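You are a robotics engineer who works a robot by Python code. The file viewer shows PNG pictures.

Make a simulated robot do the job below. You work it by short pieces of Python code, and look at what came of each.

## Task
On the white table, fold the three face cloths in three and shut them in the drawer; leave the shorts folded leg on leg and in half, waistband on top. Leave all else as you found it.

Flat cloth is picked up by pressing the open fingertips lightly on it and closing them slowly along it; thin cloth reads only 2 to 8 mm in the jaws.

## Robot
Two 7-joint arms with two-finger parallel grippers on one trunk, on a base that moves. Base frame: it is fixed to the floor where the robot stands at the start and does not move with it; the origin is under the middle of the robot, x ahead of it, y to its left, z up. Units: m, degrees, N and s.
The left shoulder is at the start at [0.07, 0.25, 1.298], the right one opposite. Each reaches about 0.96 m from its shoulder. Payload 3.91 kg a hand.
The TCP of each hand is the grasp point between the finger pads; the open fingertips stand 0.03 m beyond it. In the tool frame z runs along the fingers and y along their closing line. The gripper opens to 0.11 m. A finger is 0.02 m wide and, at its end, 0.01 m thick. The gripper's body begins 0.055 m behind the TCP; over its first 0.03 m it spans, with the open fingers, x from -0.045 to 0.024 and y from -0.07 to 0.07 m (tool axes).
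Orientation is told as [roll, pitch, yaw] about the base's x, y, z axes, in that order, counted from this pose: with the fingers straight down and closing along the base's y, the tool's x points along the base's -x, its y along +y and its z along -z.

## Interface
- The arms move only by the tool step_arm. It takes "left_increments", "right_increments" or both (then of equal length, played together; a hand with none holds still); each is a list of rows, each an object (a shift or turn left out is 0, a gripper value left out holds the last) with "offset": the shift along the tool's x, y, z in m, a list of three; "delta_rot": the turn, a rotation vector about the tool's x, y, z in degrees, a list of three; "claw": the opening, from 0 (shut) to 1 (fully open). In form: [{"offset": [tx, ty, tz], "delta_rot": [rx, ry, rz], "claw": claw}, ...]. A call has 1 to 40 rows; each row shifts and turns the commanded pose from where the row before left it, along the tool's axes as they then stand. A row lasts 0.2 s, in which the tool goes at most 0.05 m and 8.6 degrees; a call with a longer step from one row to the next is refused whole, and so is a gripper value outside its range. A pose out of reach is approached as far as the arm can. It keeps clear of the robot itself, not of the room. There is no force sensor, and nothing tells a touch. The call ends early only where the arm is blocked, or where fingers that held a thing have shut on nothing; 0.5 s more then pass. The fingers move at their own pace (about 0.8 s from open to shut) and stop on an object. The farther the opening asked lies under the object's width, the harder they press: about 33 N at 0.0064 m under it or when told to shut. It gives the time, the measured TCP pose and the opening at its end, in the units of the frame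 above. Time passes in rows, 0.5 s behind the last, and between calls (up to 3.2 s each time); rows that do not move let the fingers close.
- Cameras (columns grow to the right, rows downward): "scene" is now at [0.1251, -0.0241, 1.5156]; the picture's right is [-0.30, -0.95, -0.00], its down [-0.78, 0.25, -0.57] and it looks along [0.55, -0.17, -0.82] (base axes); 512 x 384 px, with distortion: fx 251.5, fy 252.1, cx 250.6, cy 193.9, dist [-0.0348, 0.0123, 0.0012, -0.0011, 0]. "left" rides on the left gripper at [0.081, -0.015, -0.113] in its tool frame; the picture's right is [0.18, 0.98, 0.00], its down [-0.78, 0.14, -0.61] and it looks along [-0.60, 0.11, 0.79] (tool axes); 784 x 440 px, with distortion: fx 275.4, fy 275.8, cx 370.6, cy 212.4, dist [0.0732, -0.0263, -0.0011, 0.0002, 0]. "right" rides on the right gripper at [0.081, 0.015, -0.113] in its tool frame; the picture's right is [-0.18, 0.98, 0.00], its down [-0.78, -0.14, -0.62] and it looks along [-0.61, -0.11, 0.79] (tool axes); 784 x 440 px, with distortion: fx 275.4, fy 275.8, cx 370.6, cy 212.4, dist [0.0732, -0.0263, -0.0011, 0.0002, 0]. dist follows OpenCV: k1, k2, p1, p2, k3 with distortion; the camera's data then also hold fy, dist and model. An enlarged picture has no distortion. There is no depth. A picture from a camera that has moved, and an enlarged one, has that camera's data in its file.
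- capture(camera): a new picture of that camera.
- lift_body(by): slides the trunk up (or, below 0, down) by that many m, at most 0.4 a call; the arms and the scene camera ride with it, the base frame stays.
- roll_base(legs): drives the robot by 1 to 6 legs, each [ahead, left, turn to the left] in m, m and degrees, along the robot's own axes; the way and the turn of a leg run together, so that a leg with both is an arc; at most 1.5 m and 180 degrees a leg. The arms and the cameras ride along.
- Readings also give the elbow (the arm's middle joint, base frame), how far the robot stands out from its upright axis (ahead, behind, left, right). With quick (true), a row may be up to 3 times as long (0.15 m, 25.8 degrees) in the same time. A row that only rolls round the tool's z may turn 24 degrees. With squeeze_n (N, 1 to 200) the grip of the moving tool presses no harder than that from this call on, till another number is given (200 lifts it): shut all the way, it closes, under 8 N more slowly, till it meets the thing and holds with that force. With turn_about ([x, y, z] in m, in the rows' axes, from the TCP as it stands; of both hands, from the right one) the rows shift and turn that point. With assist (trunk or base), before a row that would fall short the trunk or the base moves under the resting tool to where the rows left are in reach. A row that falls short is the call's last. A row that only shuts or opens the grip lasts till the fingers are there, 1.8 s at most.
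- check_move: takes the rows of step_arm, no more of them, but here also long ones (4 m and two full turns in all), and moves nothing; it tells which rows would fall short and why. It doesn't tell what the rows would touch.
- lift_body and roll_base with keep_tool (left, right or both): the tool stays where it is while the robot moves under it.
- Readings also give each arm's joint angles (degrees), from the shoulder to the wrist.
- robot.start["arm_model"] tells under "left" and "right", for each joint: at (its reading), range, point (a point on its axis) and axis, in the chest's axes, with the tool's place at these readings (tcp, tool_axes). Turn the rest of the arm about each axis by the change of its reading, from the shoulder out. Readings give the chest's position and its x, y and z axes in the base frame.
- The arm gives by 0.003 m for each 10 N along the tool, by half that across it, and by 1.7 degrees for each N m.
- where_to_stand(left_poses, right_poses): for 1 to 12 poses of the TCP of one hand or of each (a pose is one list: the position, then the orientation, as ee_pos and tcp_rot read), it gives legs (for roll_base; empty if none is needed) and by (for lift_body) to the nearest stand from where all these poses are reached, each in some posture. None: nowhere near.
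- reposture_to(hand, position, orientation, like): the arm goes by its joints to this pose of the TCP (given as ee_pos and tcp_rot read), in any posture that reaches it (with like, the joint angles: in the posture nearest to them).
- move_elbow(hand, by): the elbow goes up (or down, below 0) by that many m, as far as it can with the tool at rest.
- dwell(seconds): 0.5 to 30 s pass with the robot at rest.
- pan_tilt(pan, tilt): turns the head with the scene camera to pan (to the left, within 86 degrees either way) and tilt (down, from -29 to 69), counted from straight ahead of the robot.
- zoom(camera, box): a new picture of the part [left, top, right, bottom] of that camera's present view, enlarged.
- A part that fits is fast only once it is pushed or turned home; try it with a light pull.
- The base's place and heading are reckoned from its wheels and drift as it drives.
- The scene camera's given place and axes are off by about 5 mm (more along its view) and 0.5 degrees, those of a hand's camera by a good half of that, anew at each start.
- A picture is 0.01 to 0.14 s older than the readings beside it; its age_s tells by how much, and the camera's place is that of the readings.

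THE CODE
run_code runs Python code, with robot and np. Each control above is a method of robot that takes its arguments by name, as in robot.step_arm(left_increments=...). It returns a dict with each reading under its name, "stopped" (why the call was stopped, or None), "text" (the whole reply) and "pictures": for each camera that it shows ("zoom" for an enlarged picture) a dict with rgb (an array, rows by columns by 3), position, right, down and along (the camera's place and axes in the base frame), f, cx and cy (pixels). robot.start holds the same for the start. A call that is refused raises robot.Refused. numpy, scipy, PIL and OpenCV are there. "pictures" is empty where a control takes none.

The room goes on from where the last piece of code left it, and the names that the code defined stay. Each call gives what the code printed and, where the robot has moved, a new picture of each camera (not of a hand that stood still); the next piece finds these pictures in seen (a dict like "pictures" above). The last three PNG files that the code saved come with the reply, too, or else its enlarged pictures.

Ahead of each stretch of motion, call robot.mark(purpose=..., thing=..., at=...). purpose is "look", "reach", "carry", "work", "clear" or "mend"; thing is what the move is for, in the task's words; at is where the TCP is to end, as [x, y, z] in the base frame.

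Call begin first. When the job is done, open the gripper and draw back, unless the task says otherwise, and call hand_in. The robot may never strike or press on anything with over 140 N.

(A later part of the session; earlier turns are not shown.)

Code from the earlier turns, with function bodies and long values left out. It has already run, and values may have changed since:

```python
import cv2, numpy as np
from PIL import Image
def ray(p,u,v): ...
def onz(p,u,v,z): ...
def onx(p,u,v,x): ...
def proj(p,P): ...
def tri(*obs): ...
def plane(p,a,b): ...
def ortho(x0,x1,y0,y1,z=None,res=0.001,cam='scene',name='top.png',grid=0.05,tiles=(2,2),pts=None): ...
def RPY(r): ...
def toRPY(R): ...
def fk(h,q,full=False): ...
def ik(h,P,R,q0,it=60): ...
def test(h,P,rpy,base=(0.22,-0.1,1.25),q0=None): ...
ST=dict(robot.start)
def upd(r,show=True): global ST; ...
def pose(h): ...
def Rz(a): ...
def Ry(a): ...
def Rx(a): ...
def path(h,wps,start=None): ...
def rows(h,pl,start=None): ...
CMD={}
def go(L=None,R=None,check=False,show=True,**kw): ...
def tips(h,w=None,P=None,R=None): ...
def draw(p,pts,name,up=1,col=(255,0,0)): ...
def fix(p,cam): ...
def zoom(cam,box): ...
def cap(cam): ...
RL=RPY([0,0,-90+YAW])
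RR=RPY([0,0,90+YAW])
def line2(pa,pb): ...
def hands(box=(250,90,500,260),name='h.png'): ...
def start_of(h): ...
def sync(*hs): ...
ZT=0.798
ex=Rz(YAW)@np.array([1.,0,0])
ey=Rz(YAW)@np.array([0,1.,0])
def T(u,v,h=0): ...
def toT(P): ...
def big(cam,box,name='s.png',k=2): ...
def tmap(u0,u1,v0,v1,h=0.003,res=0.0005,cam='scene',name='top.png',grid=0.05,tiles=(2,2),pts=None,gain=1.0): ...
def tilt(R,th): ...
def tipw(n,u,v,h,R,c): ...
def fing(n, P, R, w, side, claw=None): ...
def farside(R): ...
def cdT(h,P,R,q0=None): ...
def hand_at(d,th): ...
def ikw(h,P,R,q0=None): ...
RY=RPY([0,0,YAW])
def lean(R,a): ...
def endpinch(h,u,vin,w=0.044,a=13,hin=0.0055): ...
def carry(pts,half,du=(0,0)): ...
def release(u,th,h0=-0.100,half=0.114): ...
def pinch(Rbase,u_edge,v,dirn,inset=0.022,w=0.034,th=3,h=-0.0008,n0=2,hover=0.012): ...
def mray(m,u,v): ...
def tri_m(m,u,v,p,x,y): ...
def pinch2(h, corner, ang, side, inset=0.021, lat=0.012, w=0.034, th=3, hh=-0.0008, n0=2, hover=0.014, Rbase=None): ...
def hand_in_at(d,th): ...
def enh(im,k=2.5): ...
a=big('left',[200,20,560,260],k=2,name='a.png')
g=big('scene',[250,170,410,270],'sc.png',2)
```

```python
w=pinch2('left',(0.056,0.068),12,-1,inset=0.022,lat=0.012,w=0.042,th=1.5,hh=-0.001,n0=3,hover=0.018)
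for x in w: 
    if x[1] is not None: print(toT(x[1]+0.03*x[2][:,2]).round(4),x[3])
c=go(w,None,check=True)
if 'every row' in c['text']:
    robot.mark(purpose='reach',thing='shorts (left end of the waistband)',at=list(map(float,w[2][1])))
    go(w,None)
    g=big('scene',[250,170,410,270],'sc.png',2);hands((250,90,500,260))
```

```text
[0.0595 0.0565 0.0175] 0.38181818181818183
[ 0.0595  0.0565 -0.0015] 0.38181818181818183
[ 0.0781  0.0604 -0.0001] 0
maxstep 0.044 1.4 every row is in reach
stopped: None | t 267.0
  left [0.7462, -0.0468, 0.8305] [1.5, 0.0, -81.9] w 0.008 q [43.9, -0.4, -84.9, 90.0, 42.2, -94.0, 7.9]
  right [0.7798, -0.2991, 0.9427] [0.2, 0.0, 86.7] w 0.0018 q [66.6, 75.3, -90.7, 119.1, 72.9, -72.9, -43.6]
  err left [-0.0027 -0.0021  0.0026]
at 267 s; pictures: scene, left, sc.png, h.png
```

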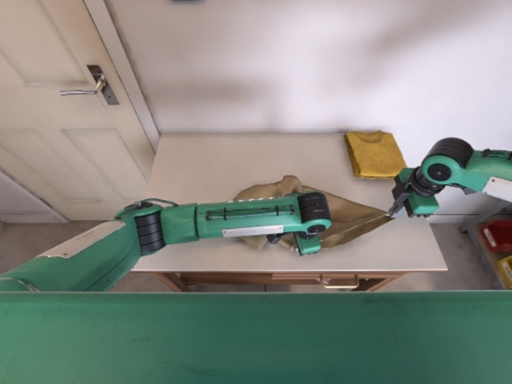

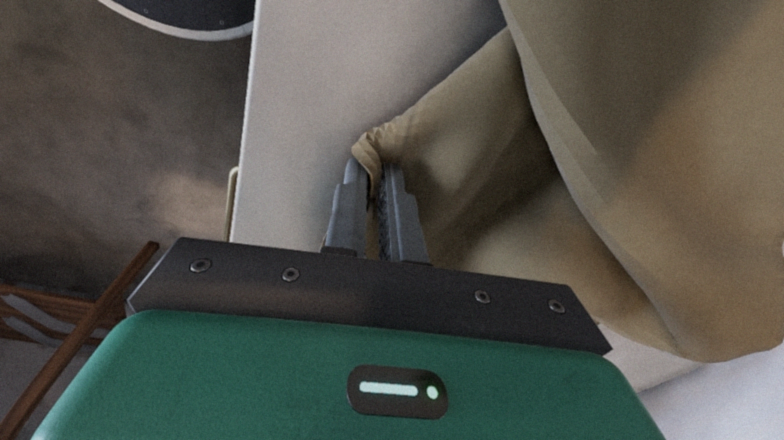

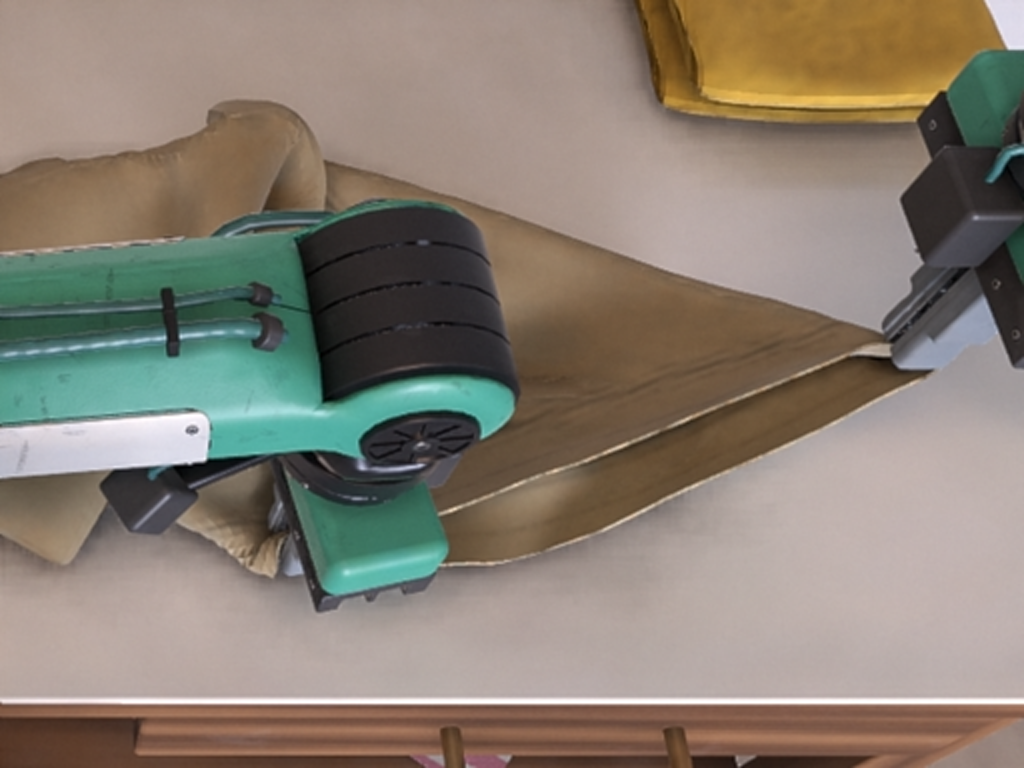

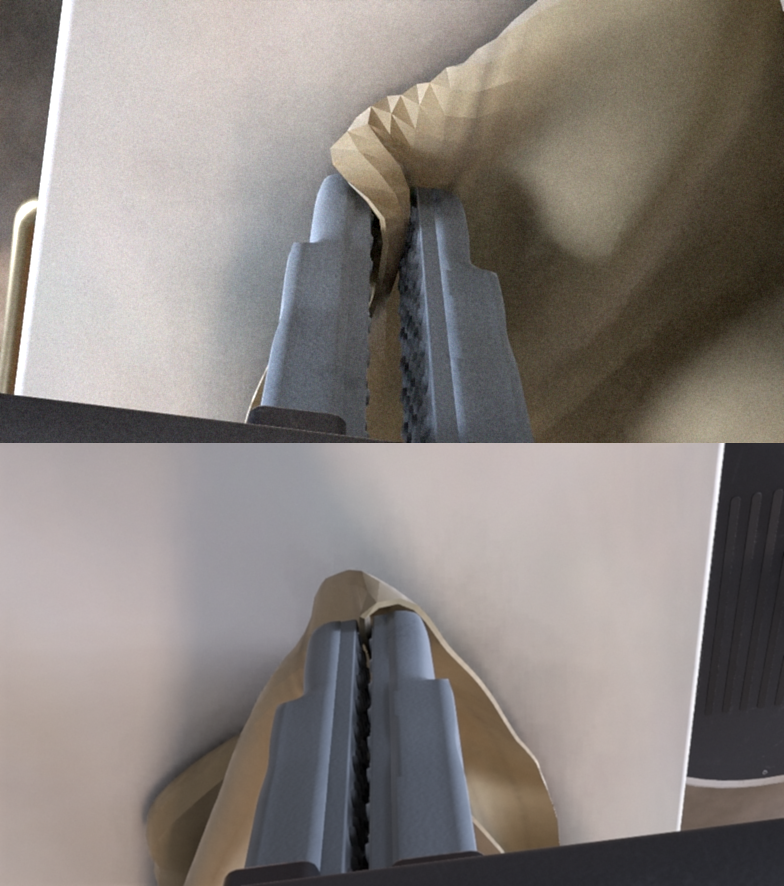

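```python
for hh_,uu in [(0.46,0.10),(0.42,0.10),(0.36,0.05),(0.30,-0.04)]:
    L=[tipw(4,0.085,0.10,0.14,RL,0),tipw(10,uu,0.24,hh_,RL,0)]
    R_=[tipw(4,0.115,-0.175,0.16,RR,0),tipw(10,uu,-0.04,hh_,RR,0)]
    print(hh_,uu);c=go(L,R_,check=True)
print({k:v for k,v in ST.items() if k not in('text','arm_model')})
```

```text
0.46 0.1
maxstep 0.047 3.0 every row is in reach
0.42 0.1
maxstep 0.041 3.0 every row is in reach
0.36 0.05
maxstep 0.040 3.0 every row is in reach
0.3 -0.04
maxstep 0.042 3.0 right hand would fall short: row 12, 13, 14 (row 12: joint 4 at its end (1 is at the shoulder); short by 0.033 m and 0.0 degrees; the last pose is in reach with the trunk moved by -0.2 m; with assist the robot looks for a place from which the rows are in reach)
{'stopped': None, 'time_s': 267.0, 'left_ee_pos': [0.7462, -0.0468, 0.8305], 'left_tcp_rot': [1.5, 0.0, -81.9], 'left_grip_width': 0.008, 'left_joint angles': [43.9, -0.4, -84.9, 90.0, 42.2, -94.0, 7.9], 'left_elbow': [0.725, 0.3251, 1.0108], 'right_ee_pos': [0.7798, -0.2991, 0.9427], 'right_tcp_rot': [0.2, 0.0, 86.7], 'right_grip_width': 0.0018, 'right_joint angles': [66.6, 75.3, -90.7, 119.1, 72.9, -72.9, -43.6], 'right_elbow': [0.508, -0.5231, 1.25], 'trunk travel left (down, up)': [-0.733, 0.207], 'robot x, y, heading': [0.3666, 0.1187, -3.5], 'stands out': [0.5, 0.29, 0.31, 0.71], 'chest position': [0.3666, 0.1154, 1.298], 'chest axes': [[0.9983, -0.0574, -0.0021], [0.0574, 0.9984, 0.0019], [0.002, -0.002, 1.0]], 'head pan, tilt': [-0.1, 57.0], 'pictures': {'scene': {'position': array([ 0.1251, -0.0241,  1.5156]), 'right': array([-0.3009, -0.9537, -0.0003]), 'down': array([-0.7818,  0.2468, -0.5726]), 'along': array([ 0.5461, -0.1721, -0.8199]), 'f': 251.5, 'cx': 250.6, 'cy': 193.9, 'fy': 252.1, 'dist': array([-0.0348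,  0.0123,  0.0012, -0.0011,  0.    ]), 'model': 'radial', 'age_s': 0.041, 'rgb': array([[[186, 171, 168],
        [185, 170, 166],
        [162, 148, 146],
        ...,
        [115, 115, 123],
        [114, 116, 124],
        [113, 115, 122]],

       [[186, 170, 167],
        [185, 170, 167],
        [177, 163, 160],
        ...,
        [113, 114, 122],
        [112, 113, 121],
        [113, 114, 121]],

       [[184, 169, 166],
        [186, 170, 167],
        [186, 170, 167],
        ...,
        [112, 112, 121],
        [111, 112, 120],
        [110, 112, 119]],

       ...,

       [[ 81, 123, 100],
        [ 78, 121,  97],
        [ 75, 120,  96],
        ...,
        [107, 161, 155],
        [105, 160, 155],
        [108, 163, 158]],

       [[ 74, 124,  98],
        [ 75, 125,  99],
        [ 74, 126, 100],
        ...,
        [109, 162, 158],
        [107, 162, 157],
        [106, 160, 156]],

       [[ 72, 126, 100],
        [ 72, 127, 100],
        [ 72, 128, 101],
        ...,
        [108, 161, 157],
        [110, 163, 159],
        [107, 161, 156]]], shape=(384, 512, 3), dtype=uint8)}, 'right': {'position': array([ 0.3605, -0.3668,  0.9777]), 'right': array([ 0.1821,  0.9832, -0.0095]), 'down': array([ 0.7762, -0.1378,  0.6152]), 'along': array([ 0.6037, -0.1194, -0.7883]), 'f': 275.4, 'cx': 370.6, 'cy': 212.4, 'fy': 275.8, 'dist': array([ 0.0732, -0.0263, -0.0011,  0.0002,  0.    ]), 'model': 'radial', 'age_s': 0.036, 'rgb': array([[[ 64,  58,  57],
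        [ 63,  57,  56],
        [ 61,  56,  56],
        ...,
        [135, 120, 113],
        [135, 120, 113],
        [134, 118, 111]],

       [[ 66,  58,  55],
        [ 63,  56,  54],
        [ 59,  53,  52],
        ...,
        [136, 121, 113],
        [134, 119, 112],
        [134, 118, 112]],

       [[ 72,  62,  56],
        [ 69,  60,  55],
        [ 63,  56,  53],
        ...,
        [135, 120, 113],
        [134, 118, 111],
        [133, 118, 111]],

       ...,

       [[ 86,  83,  88],
        [ 88,  85,  90],
        [ 90,  88,  92],
        ...,
        [147, 137, 135],
        [ 96,  85,  80],
        [ 80,  68,  61]],

       [[ 87,  84,  89],
        [ 89,  87,  92],
        [ 91,  89,  94],
        ...,
        [135, 124, 122],
        [ 88,  76,  71],
        [ 84,  72,  64]],

       [[ 86,  84,  88],
        [ 89,  87,  92],
        [ 92,  90,  95],
        ...,
        [132, 122, 120],
        [ 89,  78,  72],
        [ 90,  78,  70]]], shape=(440, 784, 3), dtype=uint8)}, 'left': {'position': array([0.3406, 0.0238, 0.9552]), 'right': array([-0.1762,  0.9843,  0.0071]), 'down': array([0.7816, 0.1354, 0.6089]), 'along': array([ 0.5984,  0.1128, -0.7932]), 'f': 275.4, 'cx': 370.6, 'cy': 212.4, 'fy': 275.8, 'dist': array([ 0.0732, -0.0263, -0.0011,  0.0002,  0.    ]), 'model': 'radial', 'age_s': 0.02, 'rgb': array([[[139, 128, 119],
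        [138, 129, 121],
        [135, 125, 118],
        ...,
        [113, 102, 100],
        [115, 105, 101],
        [114, 106, 103]],

       [[136, 126, 119],
        [139, 128, 123],
        [139, 126, 121],
        ...,
        [114, 102, 103],
        [112, 102, 102],
        [114, 105, 104]],

       [[138, 127, 119],
        [145, 130, 126],
        [145, 130, 124],
        ...,
        [115, 104, 103],
        [113, 103, 103],
        [113, 106, 102]],

       ...,

       [[145, 117,  63],
        [147, 118,  64],
        [138, 111,  56],
        ...,
        [121, 114, 114],
        [122, 115, 116],
        [119, 114, 114]],

       [[159, 130,  65],
        [160, 131,  64],
        [153, 127,  62],
        ...,
        [118, 111, 111],
        [119, 112, 111],
        [120, 114, 113]],

       [[166, 137,  65],
        [161, 132,  63],
        [155, 130,  62],
        ...,
        [114, 110, 108],
        [118, 109, 109],
        [121, 113, 112]]], shape=(440, 784, 3), dtype=uint8)}}, "left joints allow a turn about the tool's z of": [200.0, -120.0], "right joints allow a turn about the tool's z of": [210.0, -130.0]}
at 267 s; pictures: scene
```

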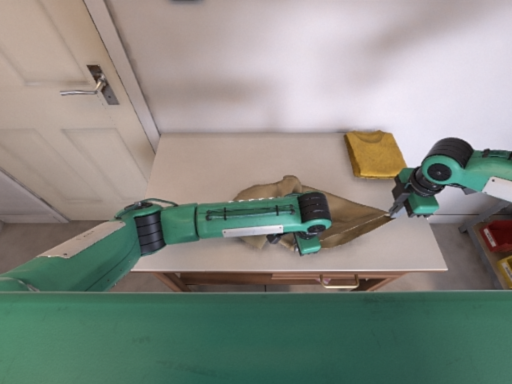

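```python
L=[tipw(4,0.085,0.095,0.13,RL,0),tipw(10,0.10,0.24,0.46,RL,0)]
R_=[tipw(4,0.115,-0.178,0.16,RR,0),tipw(10,0.10,-0.04,0.46,RR,0)]
robot.mark(purpose='carry',thing='shorts (lift by the waistband to hang them out)',at=list(map(float,L[-1][1])))
go(L,R_)
g=big('scene',[130,70,430,300],'sc.png',2);hands((150,40,620,305))
```

```text
stopped: None | t 270.3
  left [0.7806, 0.133, 1.2874] [0.2, -0.1, -93.8] w 0.0041 q [106.1, 25.1, -77.4, 116.7, 111.8, -100.1, 4.6]
  right [0.7626, -0.1467, 1.2891] [-0.1, -0.2, 86.4] w 0.0018 q [104.7, 57.0, -74.1, 126.3, 113.9, -107.0, -15.6]
  err left [-0.0023 -0.0002 -0.0006]
  err right [-0.0027 -0.0005  0.0011]
at 271 s; pictures: scene, right, left, sc.png, h.png
```

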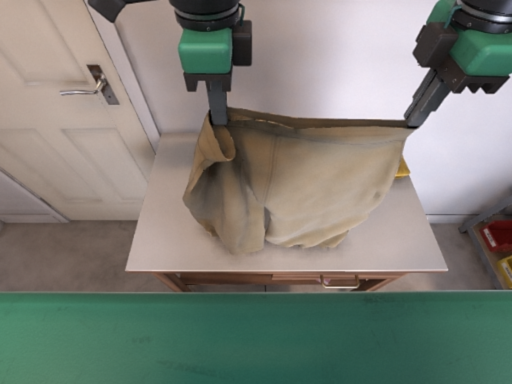

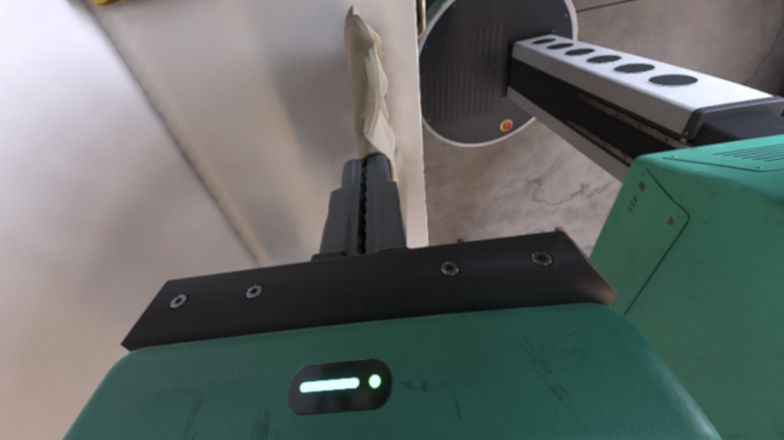

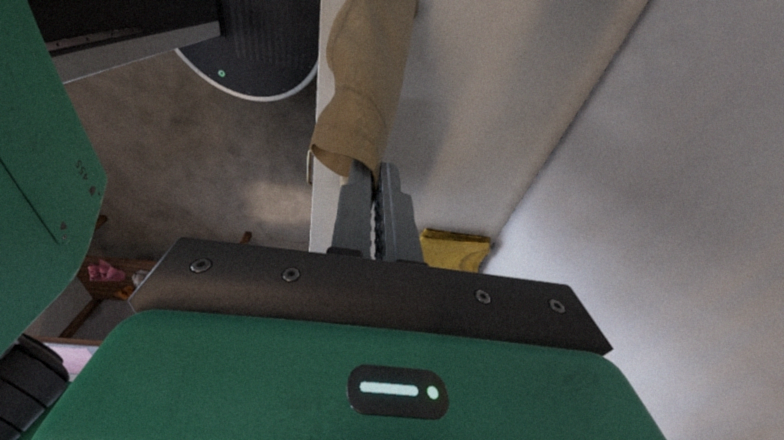

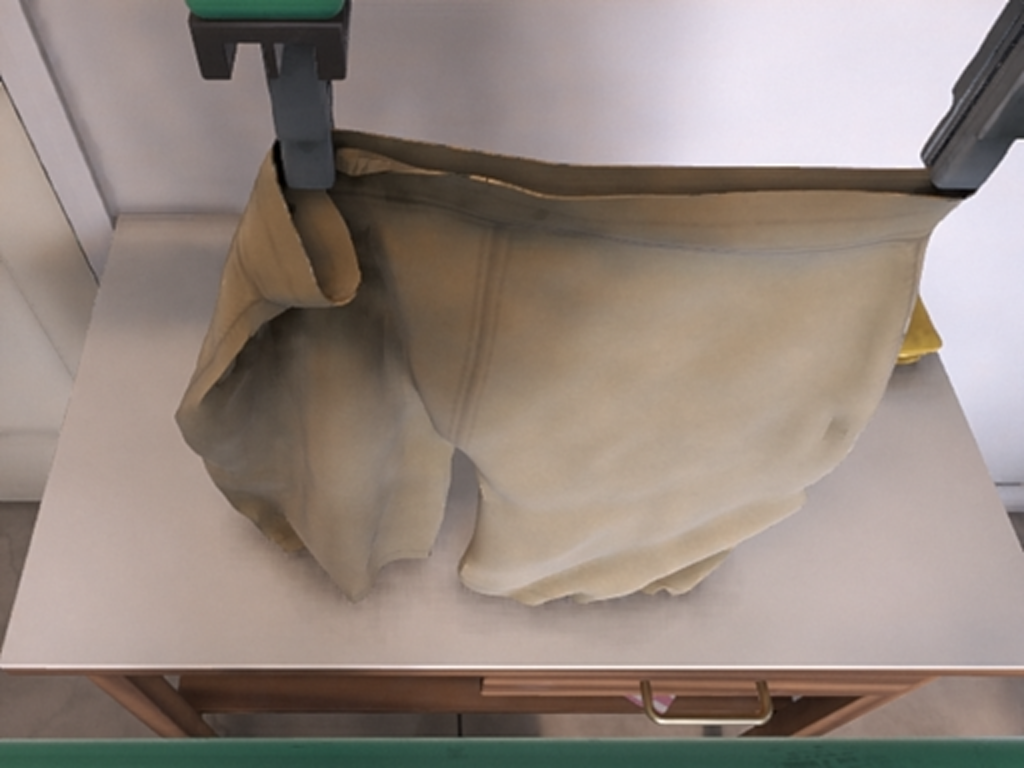

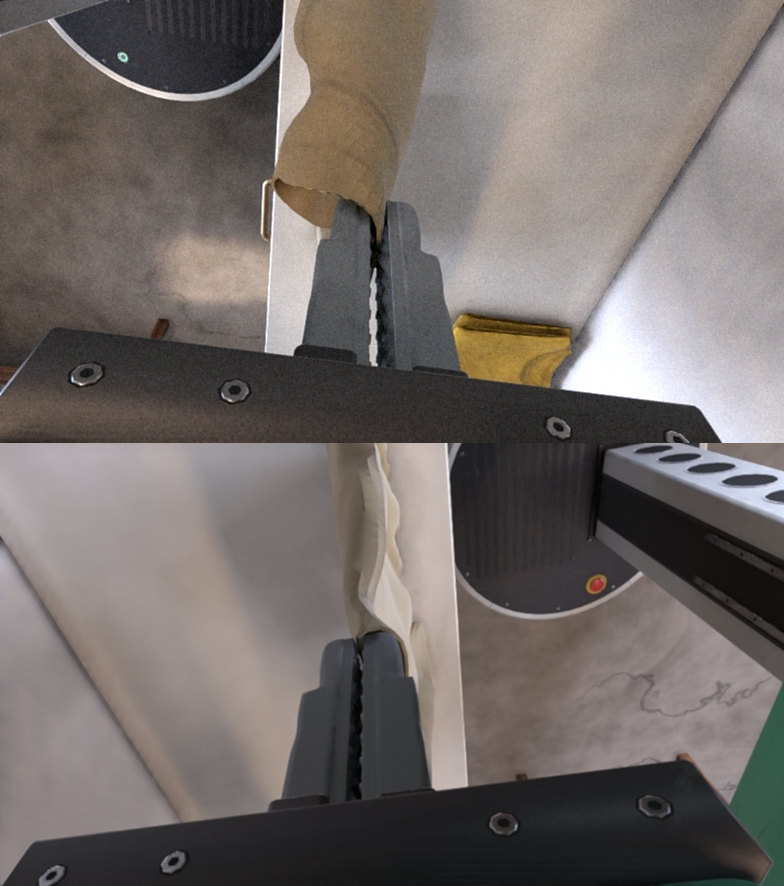

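```python
g1=big('scene',[170,170,400,275],'sc.png',2)
g2=big('scene',[170,90,290,200],'sc2.png',2)
a=zoom('right',[280,0,480,180]);b=zoom('left',[260,0,460,180])
Image.fromarray(np.vstack([np.clip(b['rgb']*1.5,0,255).astype(np.uint8),a['rgb']])).save('h.png')
def onu(p,x,y,u):
    d=p['along']+(x-p['cx'])/p['f']*p['right']+(y-p['cy'])/p['f']*p['down']
    t=(u-toT(p['position'])[0])/(d@ex);return toT(p['position']+t*d)
for n,(x,y) in dict(rtop=(960,198),rband=(925,240),ctop=(505,195),cband=(500,225),crotch=(455,447),rin=(462,580),rhem=(530,603),rout=(690,592),r2=(805,495),lin=(428,555),lb=(355,598),lout=(178,415),lo2=(290,555)).items(): print(n,onu(g,x,y,0.095).round(3))
```

```text
rtop [ 0.095 -0.056  0.447]
rband [ 0.095 -0.055  0.42 ]
ctop [0.095 0.153 0.447]
cband [0.095 0.154 0.428]
crotch [0.095 0.165 0.217]
rin [ 0.095  0.147 -0.034]
rhem [ 0.095  0.074 -0.097]
rout [ 0.095 -0.079 -0.064]
r2 [ 0.095 -0.107  0.146]
lin [0.095 0.18  0.026]
lb [ 0.095  0.251 -0.085]
lout [0.095 0.348 0.257]
lo2 [0.095 0.303 0.025]
at 275 s; pictures: sc.png, sc2.png, h.png
```

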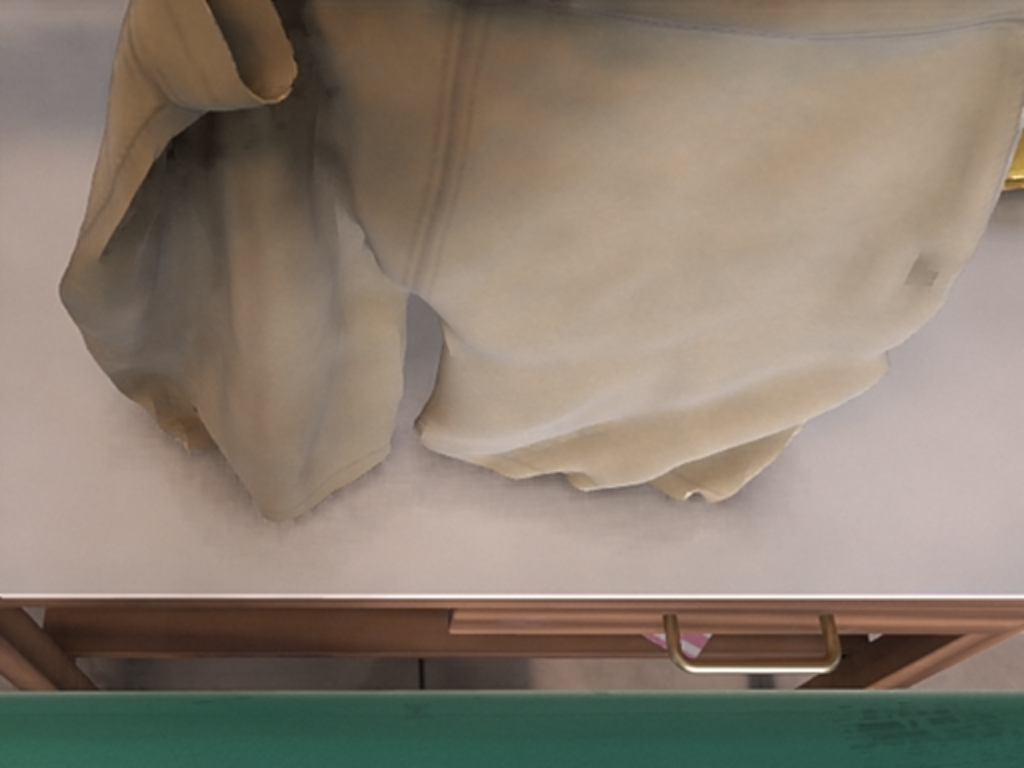

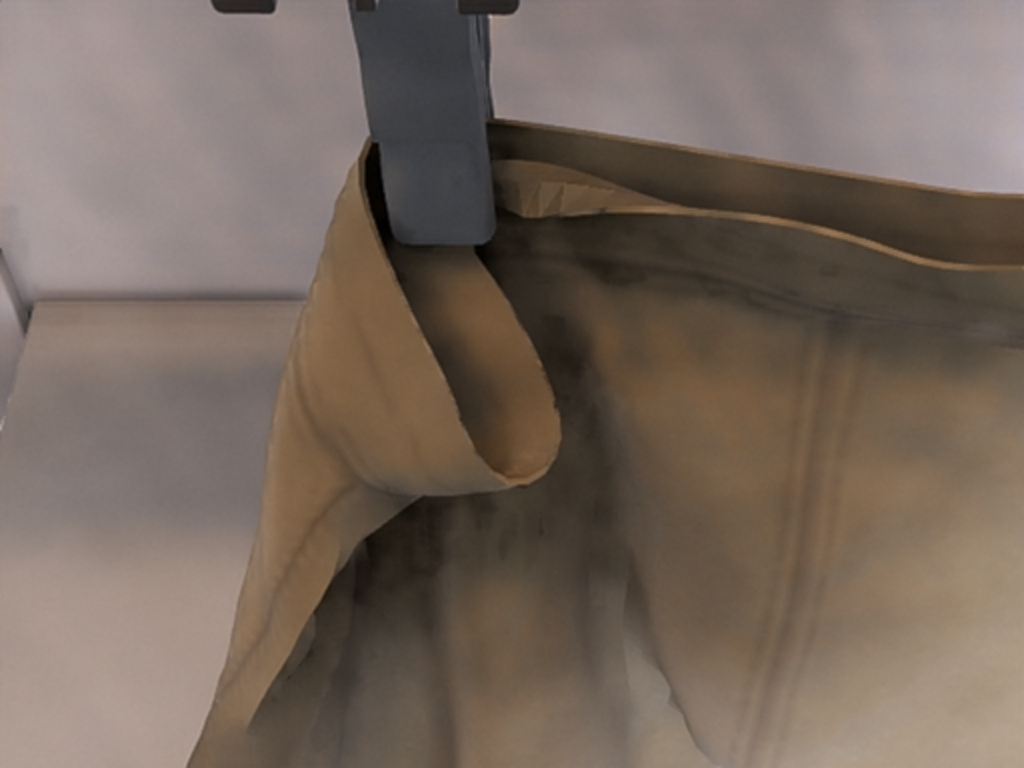

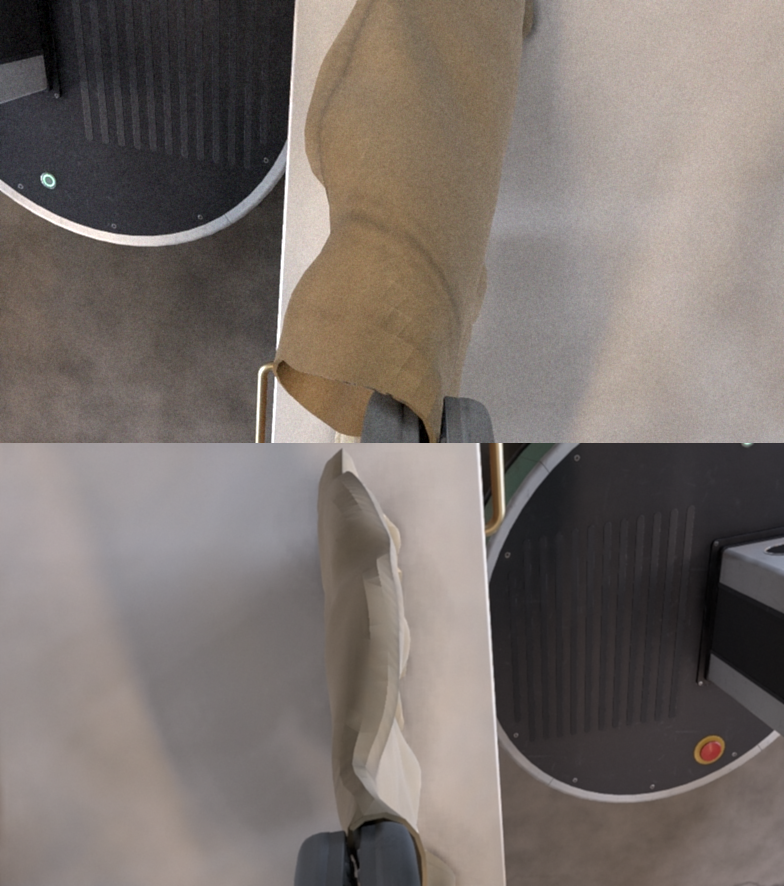

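```python
a=big('right',[310,0,430,110],'h.png',1.5)
g1=big('scene',[250,185,390,265],'sc.png',2)
print(toT(a['position']),toT(g1['position']))
```

```text
[ 0.0824 -0.1226  0.6018] [-0.1928  0.1956  0.7126]
at 275 s; pictures: h.png, sc.png
```

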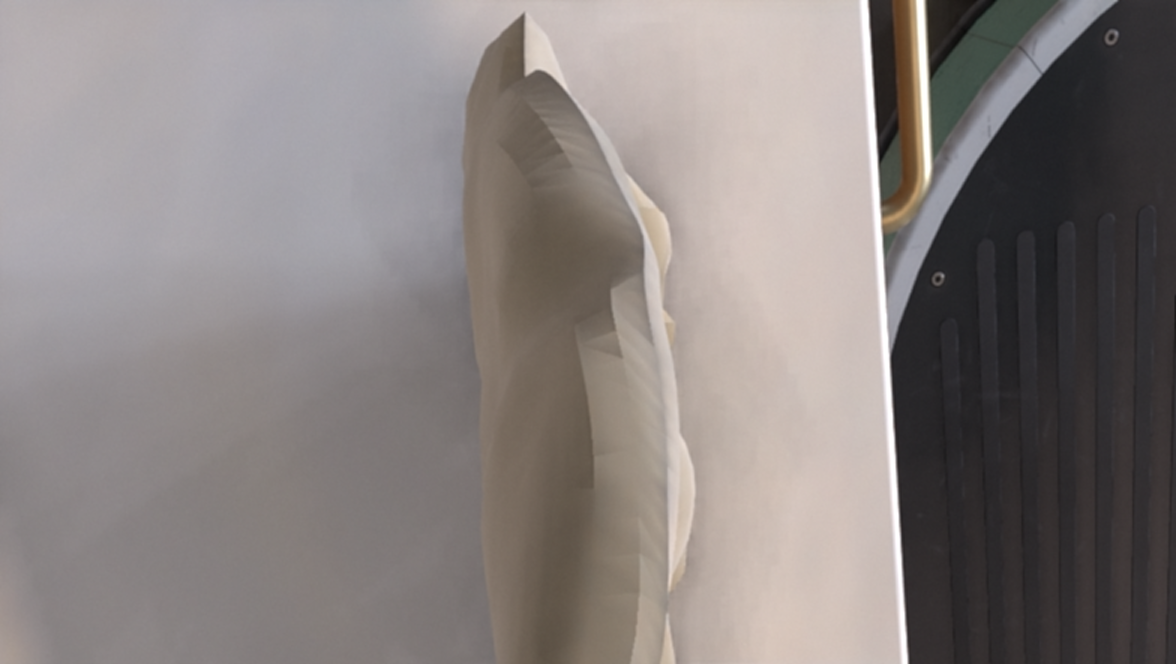

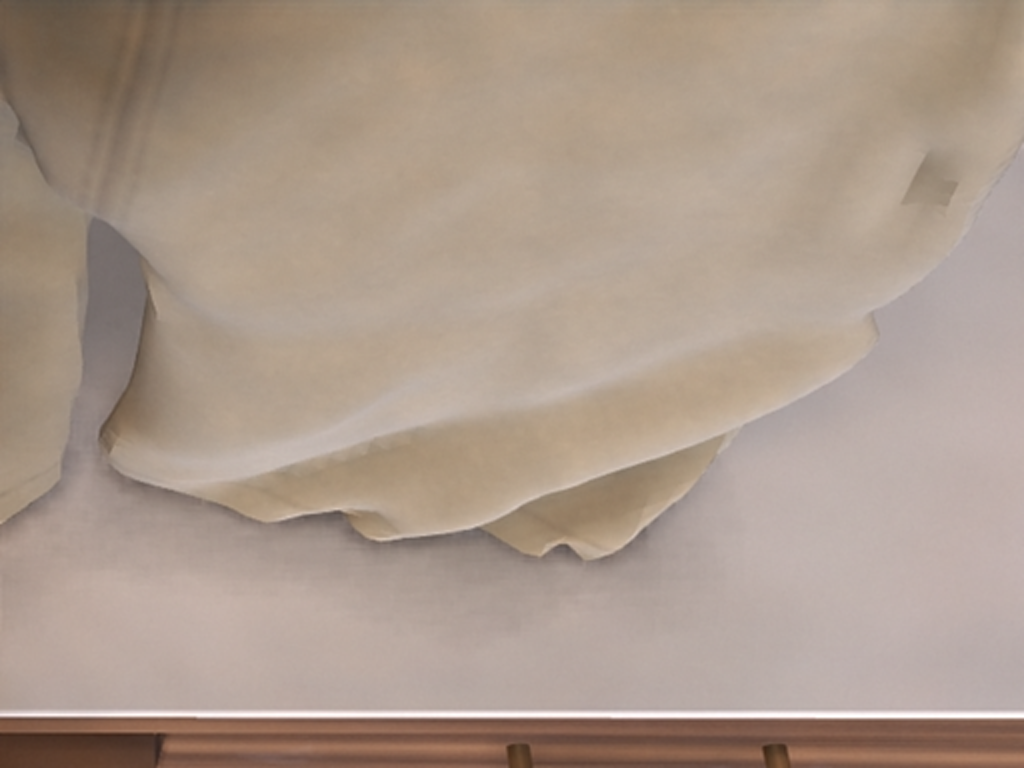

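```python
for n,s_,r_ in [('tip',(876,335),(527,14)),('tip2',(738,430),(527,14)),('b1',(600,556),(668,230)),('b1b',(540,555),(675,325)),('b2',(385,539),(693,500)),('b3',(265,520),(693,500)),('b1c',(540,555),(668,230))]:
    X,e=tri((g1,*s_),(a,*r_));print(n,toT(X).round(3),np.round(e,4))
for xy in [(600,556),(385,539),(265,520),(105,450),(738,430)]: print(xy,toT(onz(g1,*xy,ZT+0.01)).round(3))
```

```text
tip [ 0.096 -0.11   0.143] [0.0003 0.0003]
tip2 [ 0.104 -0.104  0.037] [0.0048 0.0048]
b1 [ 0.07  -0.049 -0.003] [0.0011 0.0011]
b1b [ 0.071 -0.025 -0.004] [0.0017 0.0017]
b2 [ 0.077  0.032 -0.015] [0.0043 0.0043]
b3 [ 0.09   0.06  -0.067] [0.0245 0.0245]
b1c [ 0.075 -0.04  -0.035] [0.0072 0.0072]
(600, 556) [ 0.064 -0.045  0.01 ]
(385, 539) [0.071 0.041 0.01 ]
(265, 520) [0.079 0.088 0.01 ]
(105, 450) [0.109 0.153 0.01 ]
(738, 430) [ 0.119 -0.113  0.01 ]
at 275 s; pictures: none, as the robot has not moved
```

```python
def pairwp(n,cu,cv,h,ang,sep=0.28,ll=0,lr=0,tl=0):
    d=Rz(ang)@ey;du,dv=d@ex,d@ey
    return (tipw(n,cu+du*sep/2,cv+dv*sep/2,h,tilt(lean(Rz(ang)@RL,ll),tl),0),tipw(n,cu-du*sep/2,cv-dv*sep/2,h,lean(Rz(ang)@RR,lr),0))
W1=[pairwp(3,0.12,0.15,0.52,-10),pairwp(4,0.17,0.28,0.53,-38,lr=5),pairwp(4,0.22,0.42,0.53,-68,lr=10),pairwp(4,0.25,0.53,0.53,-90,lr=15)]
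W2=[pairwp(3,0.25,0.47,0.47,-90,lr=15),pairwp(12,0.25,0.13,0.13,-90,lr=15,tl=-8),pairwp(5,0.25,0.02,0.025,-90,lr=15,tl=-15)]
W=W1+W2
c=go([w[0] for w in W],[w[1] for w in W],check=True)
```

```text
maxstep 0.053 7.6 left hand would fall short: row 35 (row 35: the arm would meet the robot's body; short by 0.011 m and 1.0 degrees; the last pose is in reach with the trunk moved by -0.05 m; with assist the robot looks for a place from which the rows are in reach)
at 275 s; pictures: scene
```

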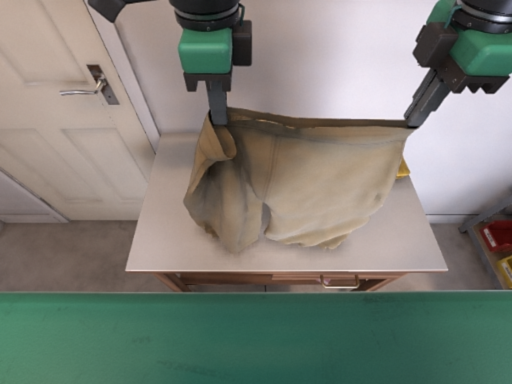

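```python
W1=[pairwp(3,0.12,0.145,0.52,-10),pairwp(4,0.17,0.27,0.53,-36,lr=5),pairwp(4,0.215,0.40,0.53,-63,lr=10),pairwp(6,0.245,0.53,0.53,-90,lr=15)]
c=go([w[0] for w in W1],[w[1] for w in W1],check=True)
if 'every row' in c['text']:
    robot.mark(purpose='carry',thing='shorts (turn them to lie along the table)',at=list(map(float,W1[-1][0][1])))
    go([w[0] for w in W1],[w[1] for w in W1])
    g=big('scene',[0,0,340,290],'sc.png',2);hands((150,0,620,265))
```

```text
maxstep 0.047 6.9 every row is in reach
stopped: None | t 279.2
  left [1.0853, 0.4067, 1.356] [0.0, -0.1, 176.5] w 0.0041 q [113.9, 36.1, -94.0, 62.2, 102.4, -107.8, -152.8]
  right [0.805, 0.4141, 1.359] [15.0, -0.1, -3.5] w 0.0018 q [123.5, -19.2, -87.5, 65.5, 122.9, -79.7, 86.9]
  err left [-0.0002  0.0019 -0.002 ]
  err right [-0.0006 -0.0005  0.002 ]
at 280 s; pictures: scene, right, left, sc.png, h.png
```

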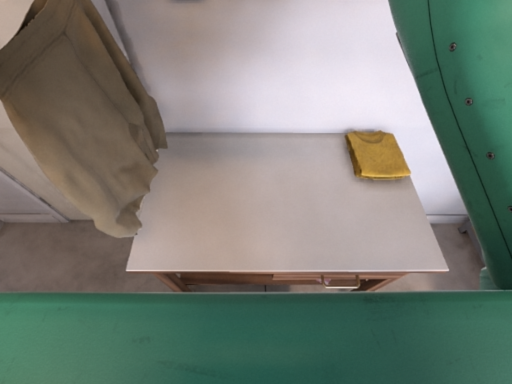

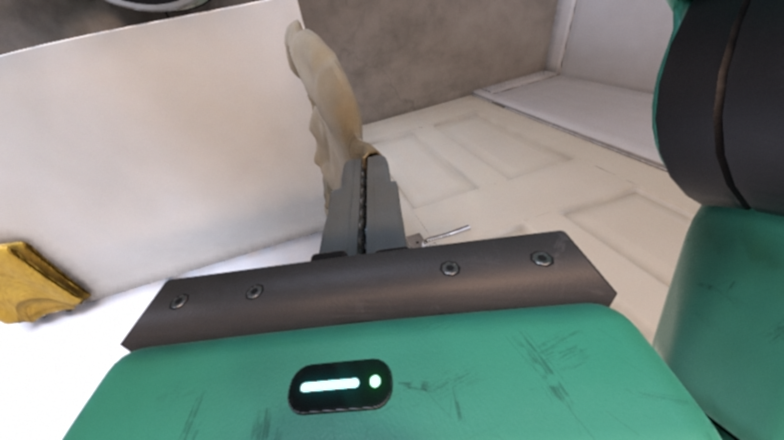

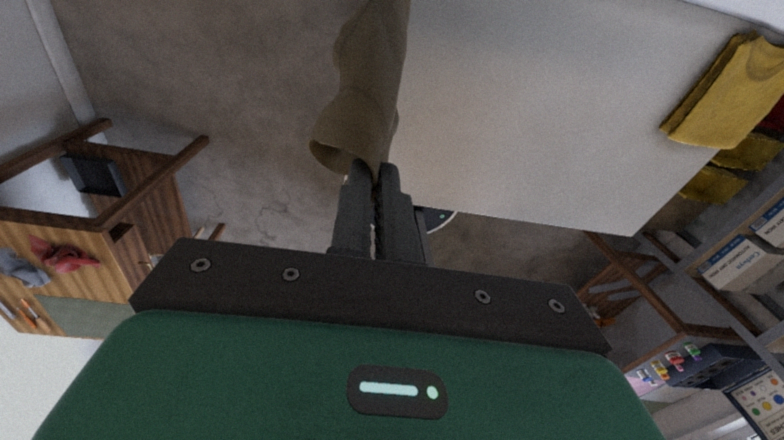

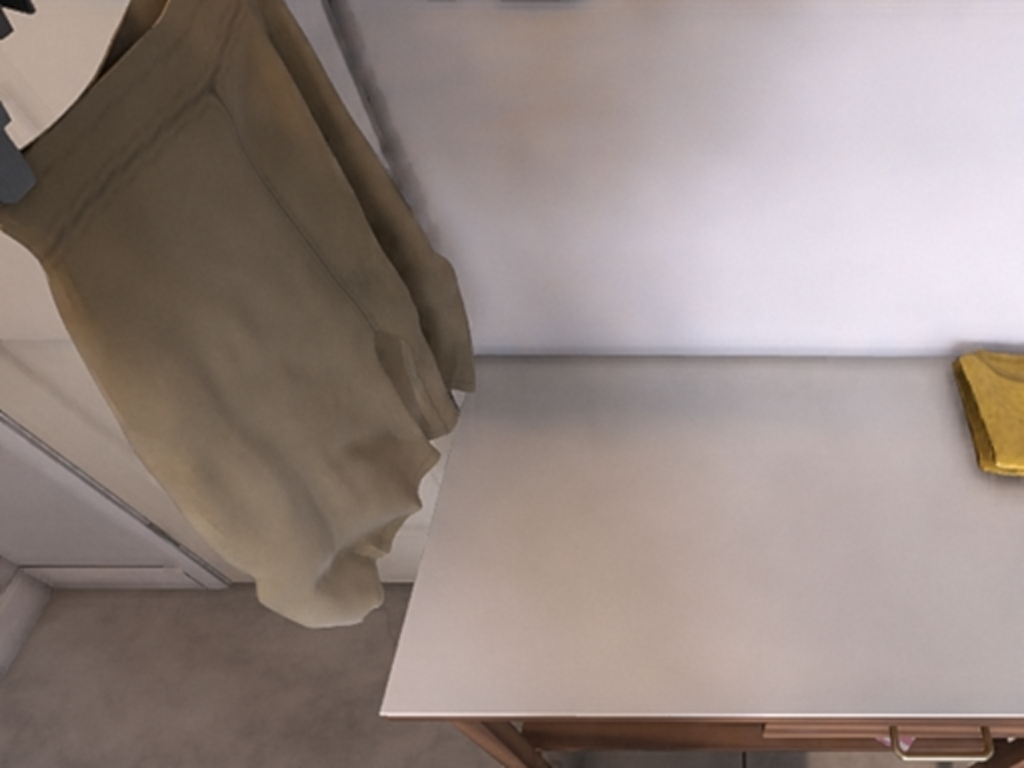

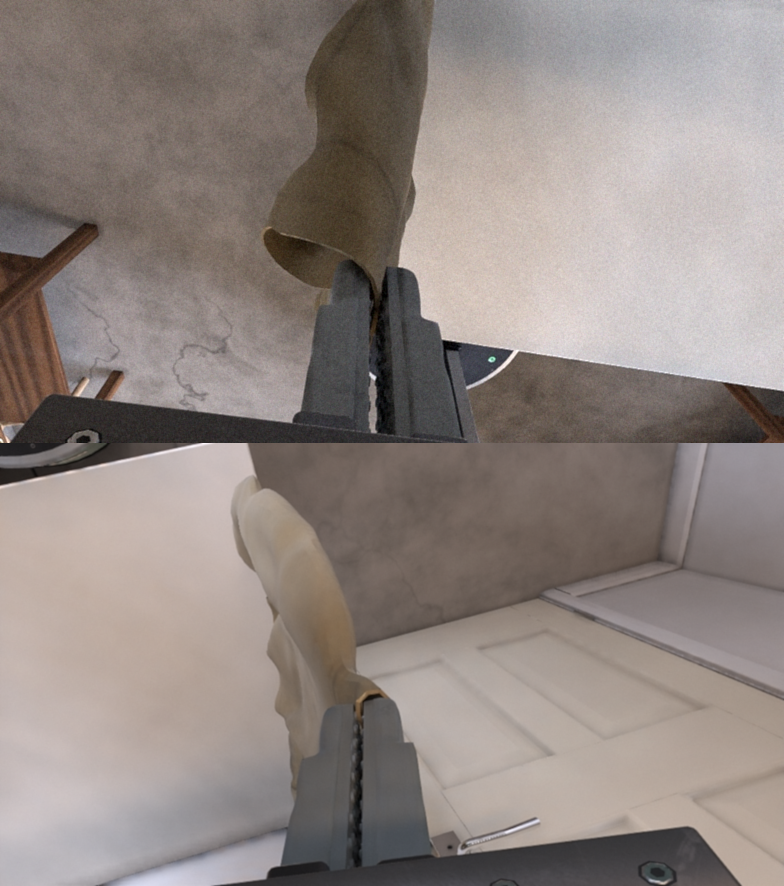

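```python
def onv(p,x,y,v):
    d=p['along']+(x-p['cx'])/p['f']*p['right']+(y-p['cy'])/p['f']*p['down']
    t=(v-toT(p['position'])[1])/(d@ey);return toT(p['position']+t*d)
for n,(x,y) in dict(rtop=(2,222),rband=(45,265),cband=(213,92),side=(140,460),s2=(257,583),s3=(262,603),s4=(310,628),s5=(360,622),s6=(383,600),h1=(388,550),h2=(421,508),h3=(440,455),crotch=(377,335),l1=(432,438),l2=(457,410),l3=(473,390),l4=(450,265)).items(): print(n,onv(g,x,y,0.53).round(3))
g=big('scene',[50,90,190,250],'sc.png',2)
```

```text
rtop [0.087 0.53  0.526]
rband [0.087 0.53  0.502]
cband [0.279 0.53  0.493]
side [0.038 0.53  0.406]
s2 [0.023 0.53  0.277]
s3 [0.013 0.53  0.264]
s4 [0.02  0.53  0.198]
s5 [0.056 0.53  0.127]
s6 [0.093 0.53  0.097]
h1 [0.141 0.53  0.116]
h2 [0.221 0.53  0.073]
h3 [0.306 0.53  0.063]
crotch [0.311 0.53  0.253]
l1 [0.309 0.53  0.093]
l2 [0.391 0.53  0.051]
l3 [0.455 0.53  0.021]
l4 [0.531 0.53  0.171]
at 283 s; pictures: sc.png
```

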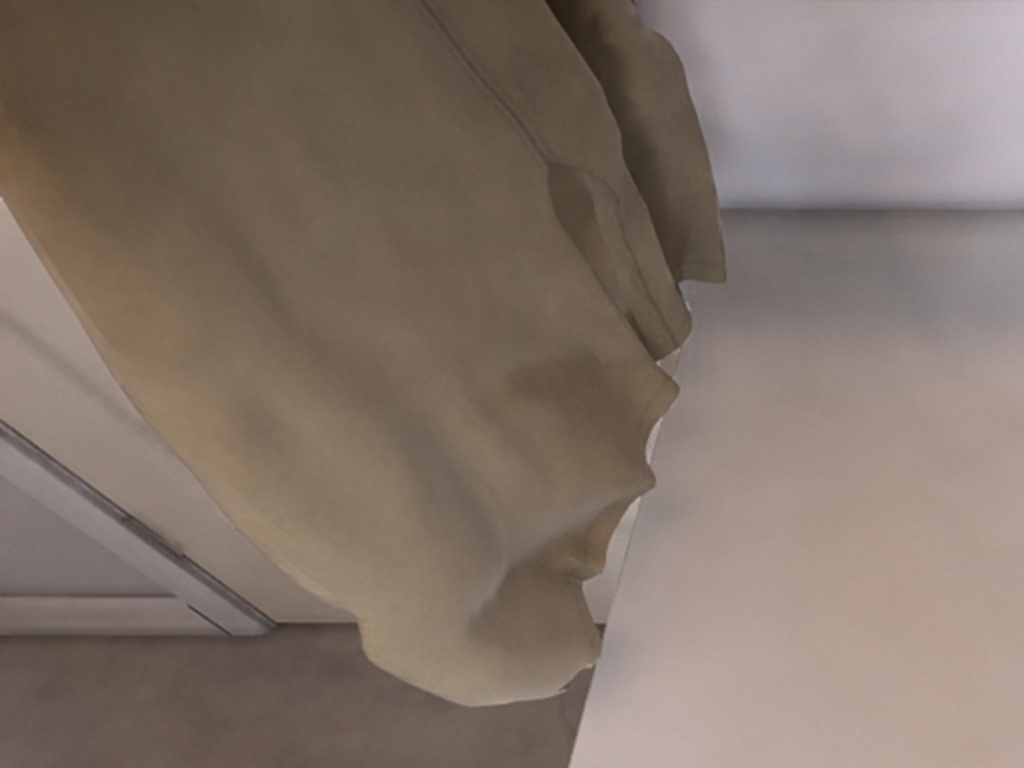

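```python
for vend,tl,ll in [(0.02,-22,0),(0.02,-15,-8),(0.03,-18,0),(0.0,-20,-10)]:
    W2=[pairwp(3,0.25,0.50,0.465,-90,lr=15),pairwp(13,0.255,0.14,0.125,-90,lr=15,tl=tl/2,ll=ll/2),pairwp(6,0.255,vend,0.025,-90,lr=15,tl=tl,ll=ll)]
    print(vend,tl,ll);c=go([w[0] for w in W2],[w[1] for w in W2],check=True)
```

```text
0.02 -22 0
maxstep 0.043 1.8 every row is in reach
0.02 -15 -8
maxstep 0.043 1.4 every row is in reach
0.03 -18 0
maxstep 0.043 1.5 every row is in reach
0.0 -20 -10
maxstep 0.043 1.9 every row is in reach
at 285 s; pictures: scene
```

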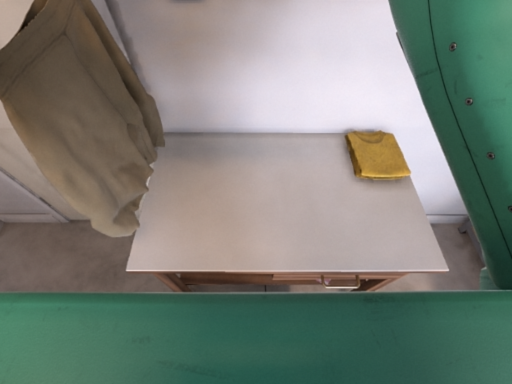

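```python
W2=[pairwp(3,0.25,0.50,0.465,-90,lr=15),pairwp(13,0.255,0.14,0.125,-90,lr=15,tl=-8,ll=-3),pairwp(6,0.255,0.02,0.025,-90,lr=15,tl=-16,ll=-6)]
c=go([w[0] for w in W2],[w[1] for w in W2],check=True)
if 'every row' in c['text']:
    robot.mark(purpose='carry',thing='shorts (lay them flat along the table)',at=list(map(float,W2[-1][0][1])))
    go([w[0] for w in W2],[w[1] for w in W2])
    g=big('scene',[110,90,370,285],'sc.png',2);hands((150,0,620,265))
```

```text
maxstep 0.043 1.4 every row is in reach
stopped: None | t 290.3
  left [1.0547, -0.1024, 0.8492] [6.0, 16.0, 176.5] w 0.0041 q [69.9, -18.9, -105.5, 30.2, 76.8, -54.8, -123.8]
  right [0.7826, -0.0961, 0.8524] [15.0, -0.2, -3.5] w 0.0018 q [82.0, 47.4, -125.3, 116.4, 67.0, -42.3, 76.5]
  err left [-0.0008 -0.0012 -0.0025]
  err right [-0.0009 -0.0011  0.0004]
at 291 s; pictures: scene, right, left, sc.png, h.png
```

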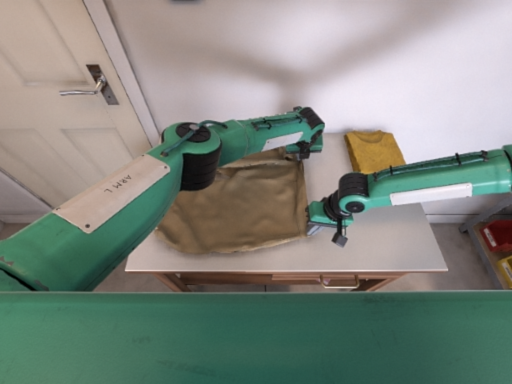

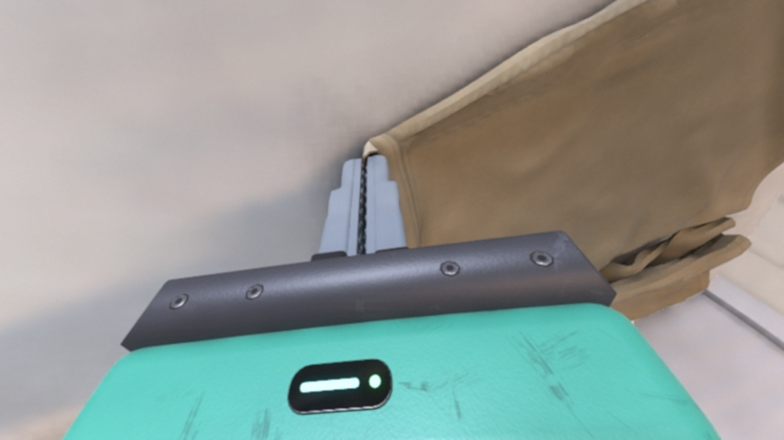

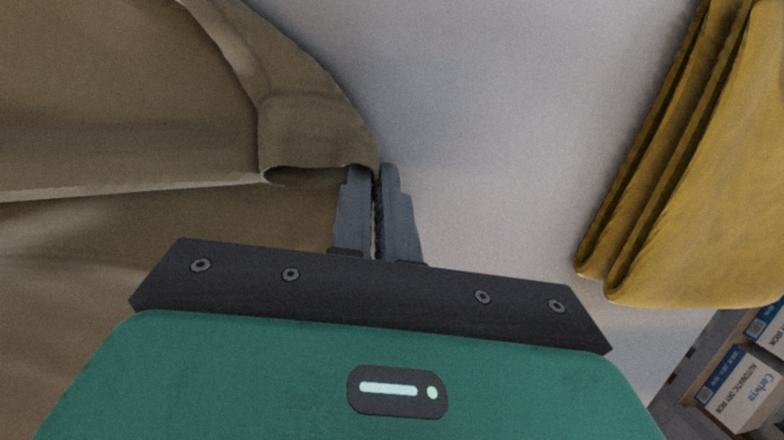

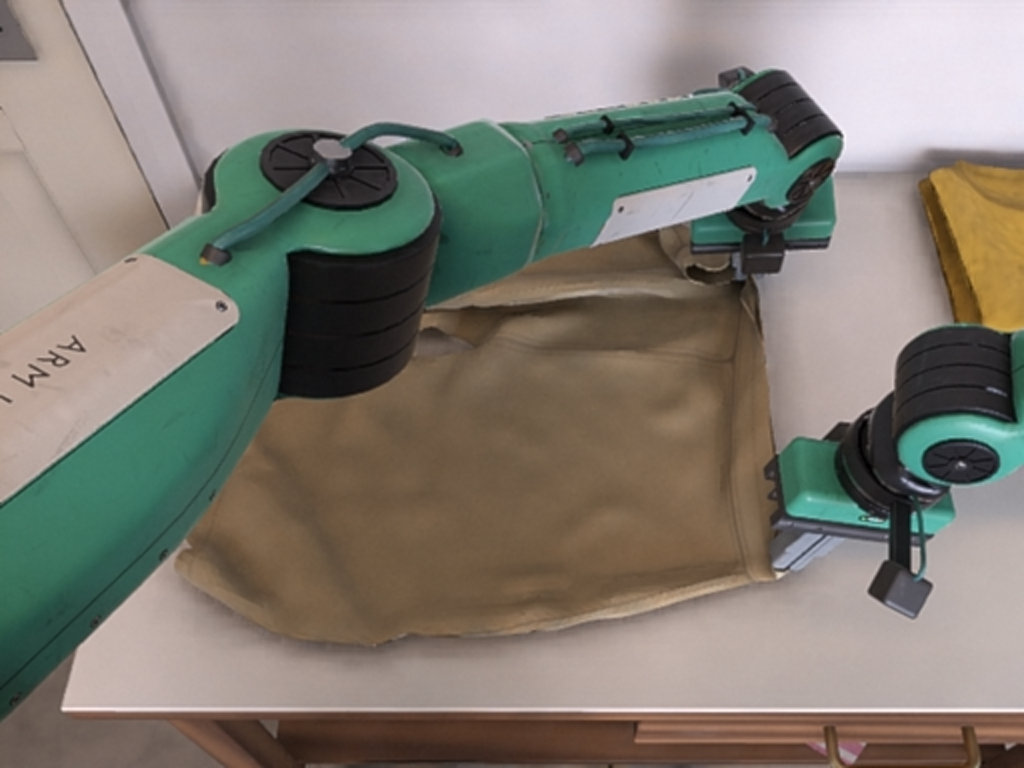

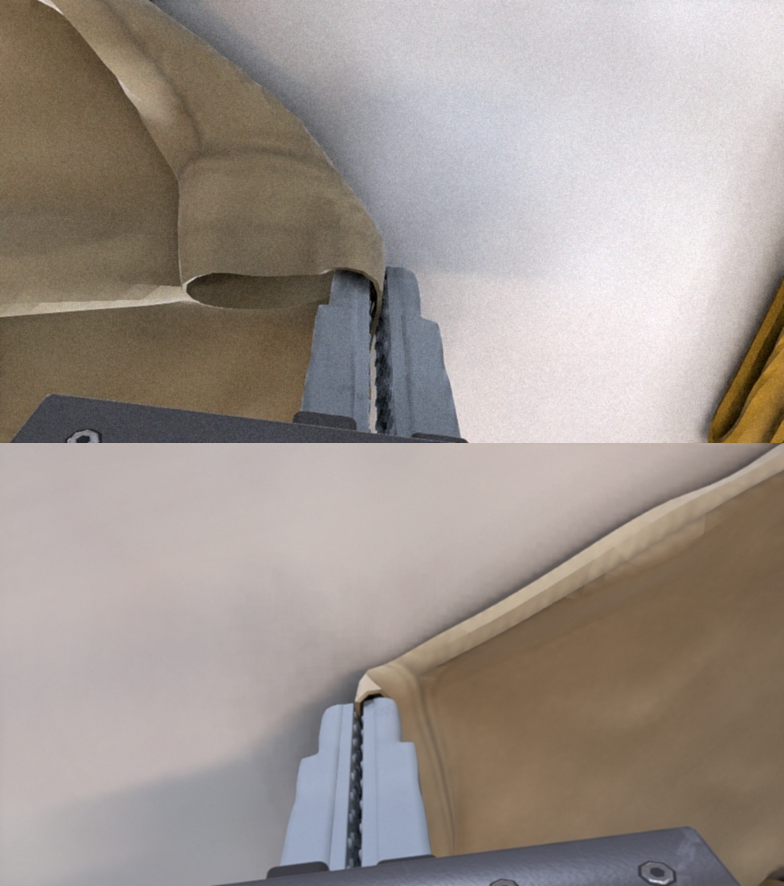

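```python
RLf=CMD['left'][1];RRf=CMD['right'][1]
L=[tipw(2,0.395,0.018,0.025,RLf,0.16),tipw(2,0.395,0.005,0.06,RLf,0.22),tipw(3,0.385,0.05,0.14,Rz(12)@tilt(Rz(-90)@RL,-12),0.25),tipw(13,0.36,0.53,0.17,RL,0.35)]
R_=[tipw(2,0.115,0.018,0.025,RRf,0.16),tipw(2,0.115,0.002,0.06,RRf,0.22),tipw(8,0.27,-0.04,0.13,RY,0.35),(8,None,None,None)]
c=go(L,R_,check=True)
if 'every row' in c['text']:
    robot.mark(purpose='reach',thing='shorts (far leg: waist and hem corners)',at=list(map(float,L[-1][1])))
    go(L,R_)
    g=big('scene',[120,100,360,280],'sc.png',2);hands((100,0,680,327));m=tmap(0,0.56,-0.08,0.56,res=0.0006)
```

```text
maxstep 0.055 6.1 every row is in reach
Traceback (most recent call last):
  File "code125", line 7, in <module>
    go(L,R_)
    ~~^^^^^^
  File "code6", line 47, in go
    r=robot.step_arm(**a,**kw);upd(r,show)
Refused: row 19 steps farther than a row can; nothing moved
at 291 s; pictures: scene
```

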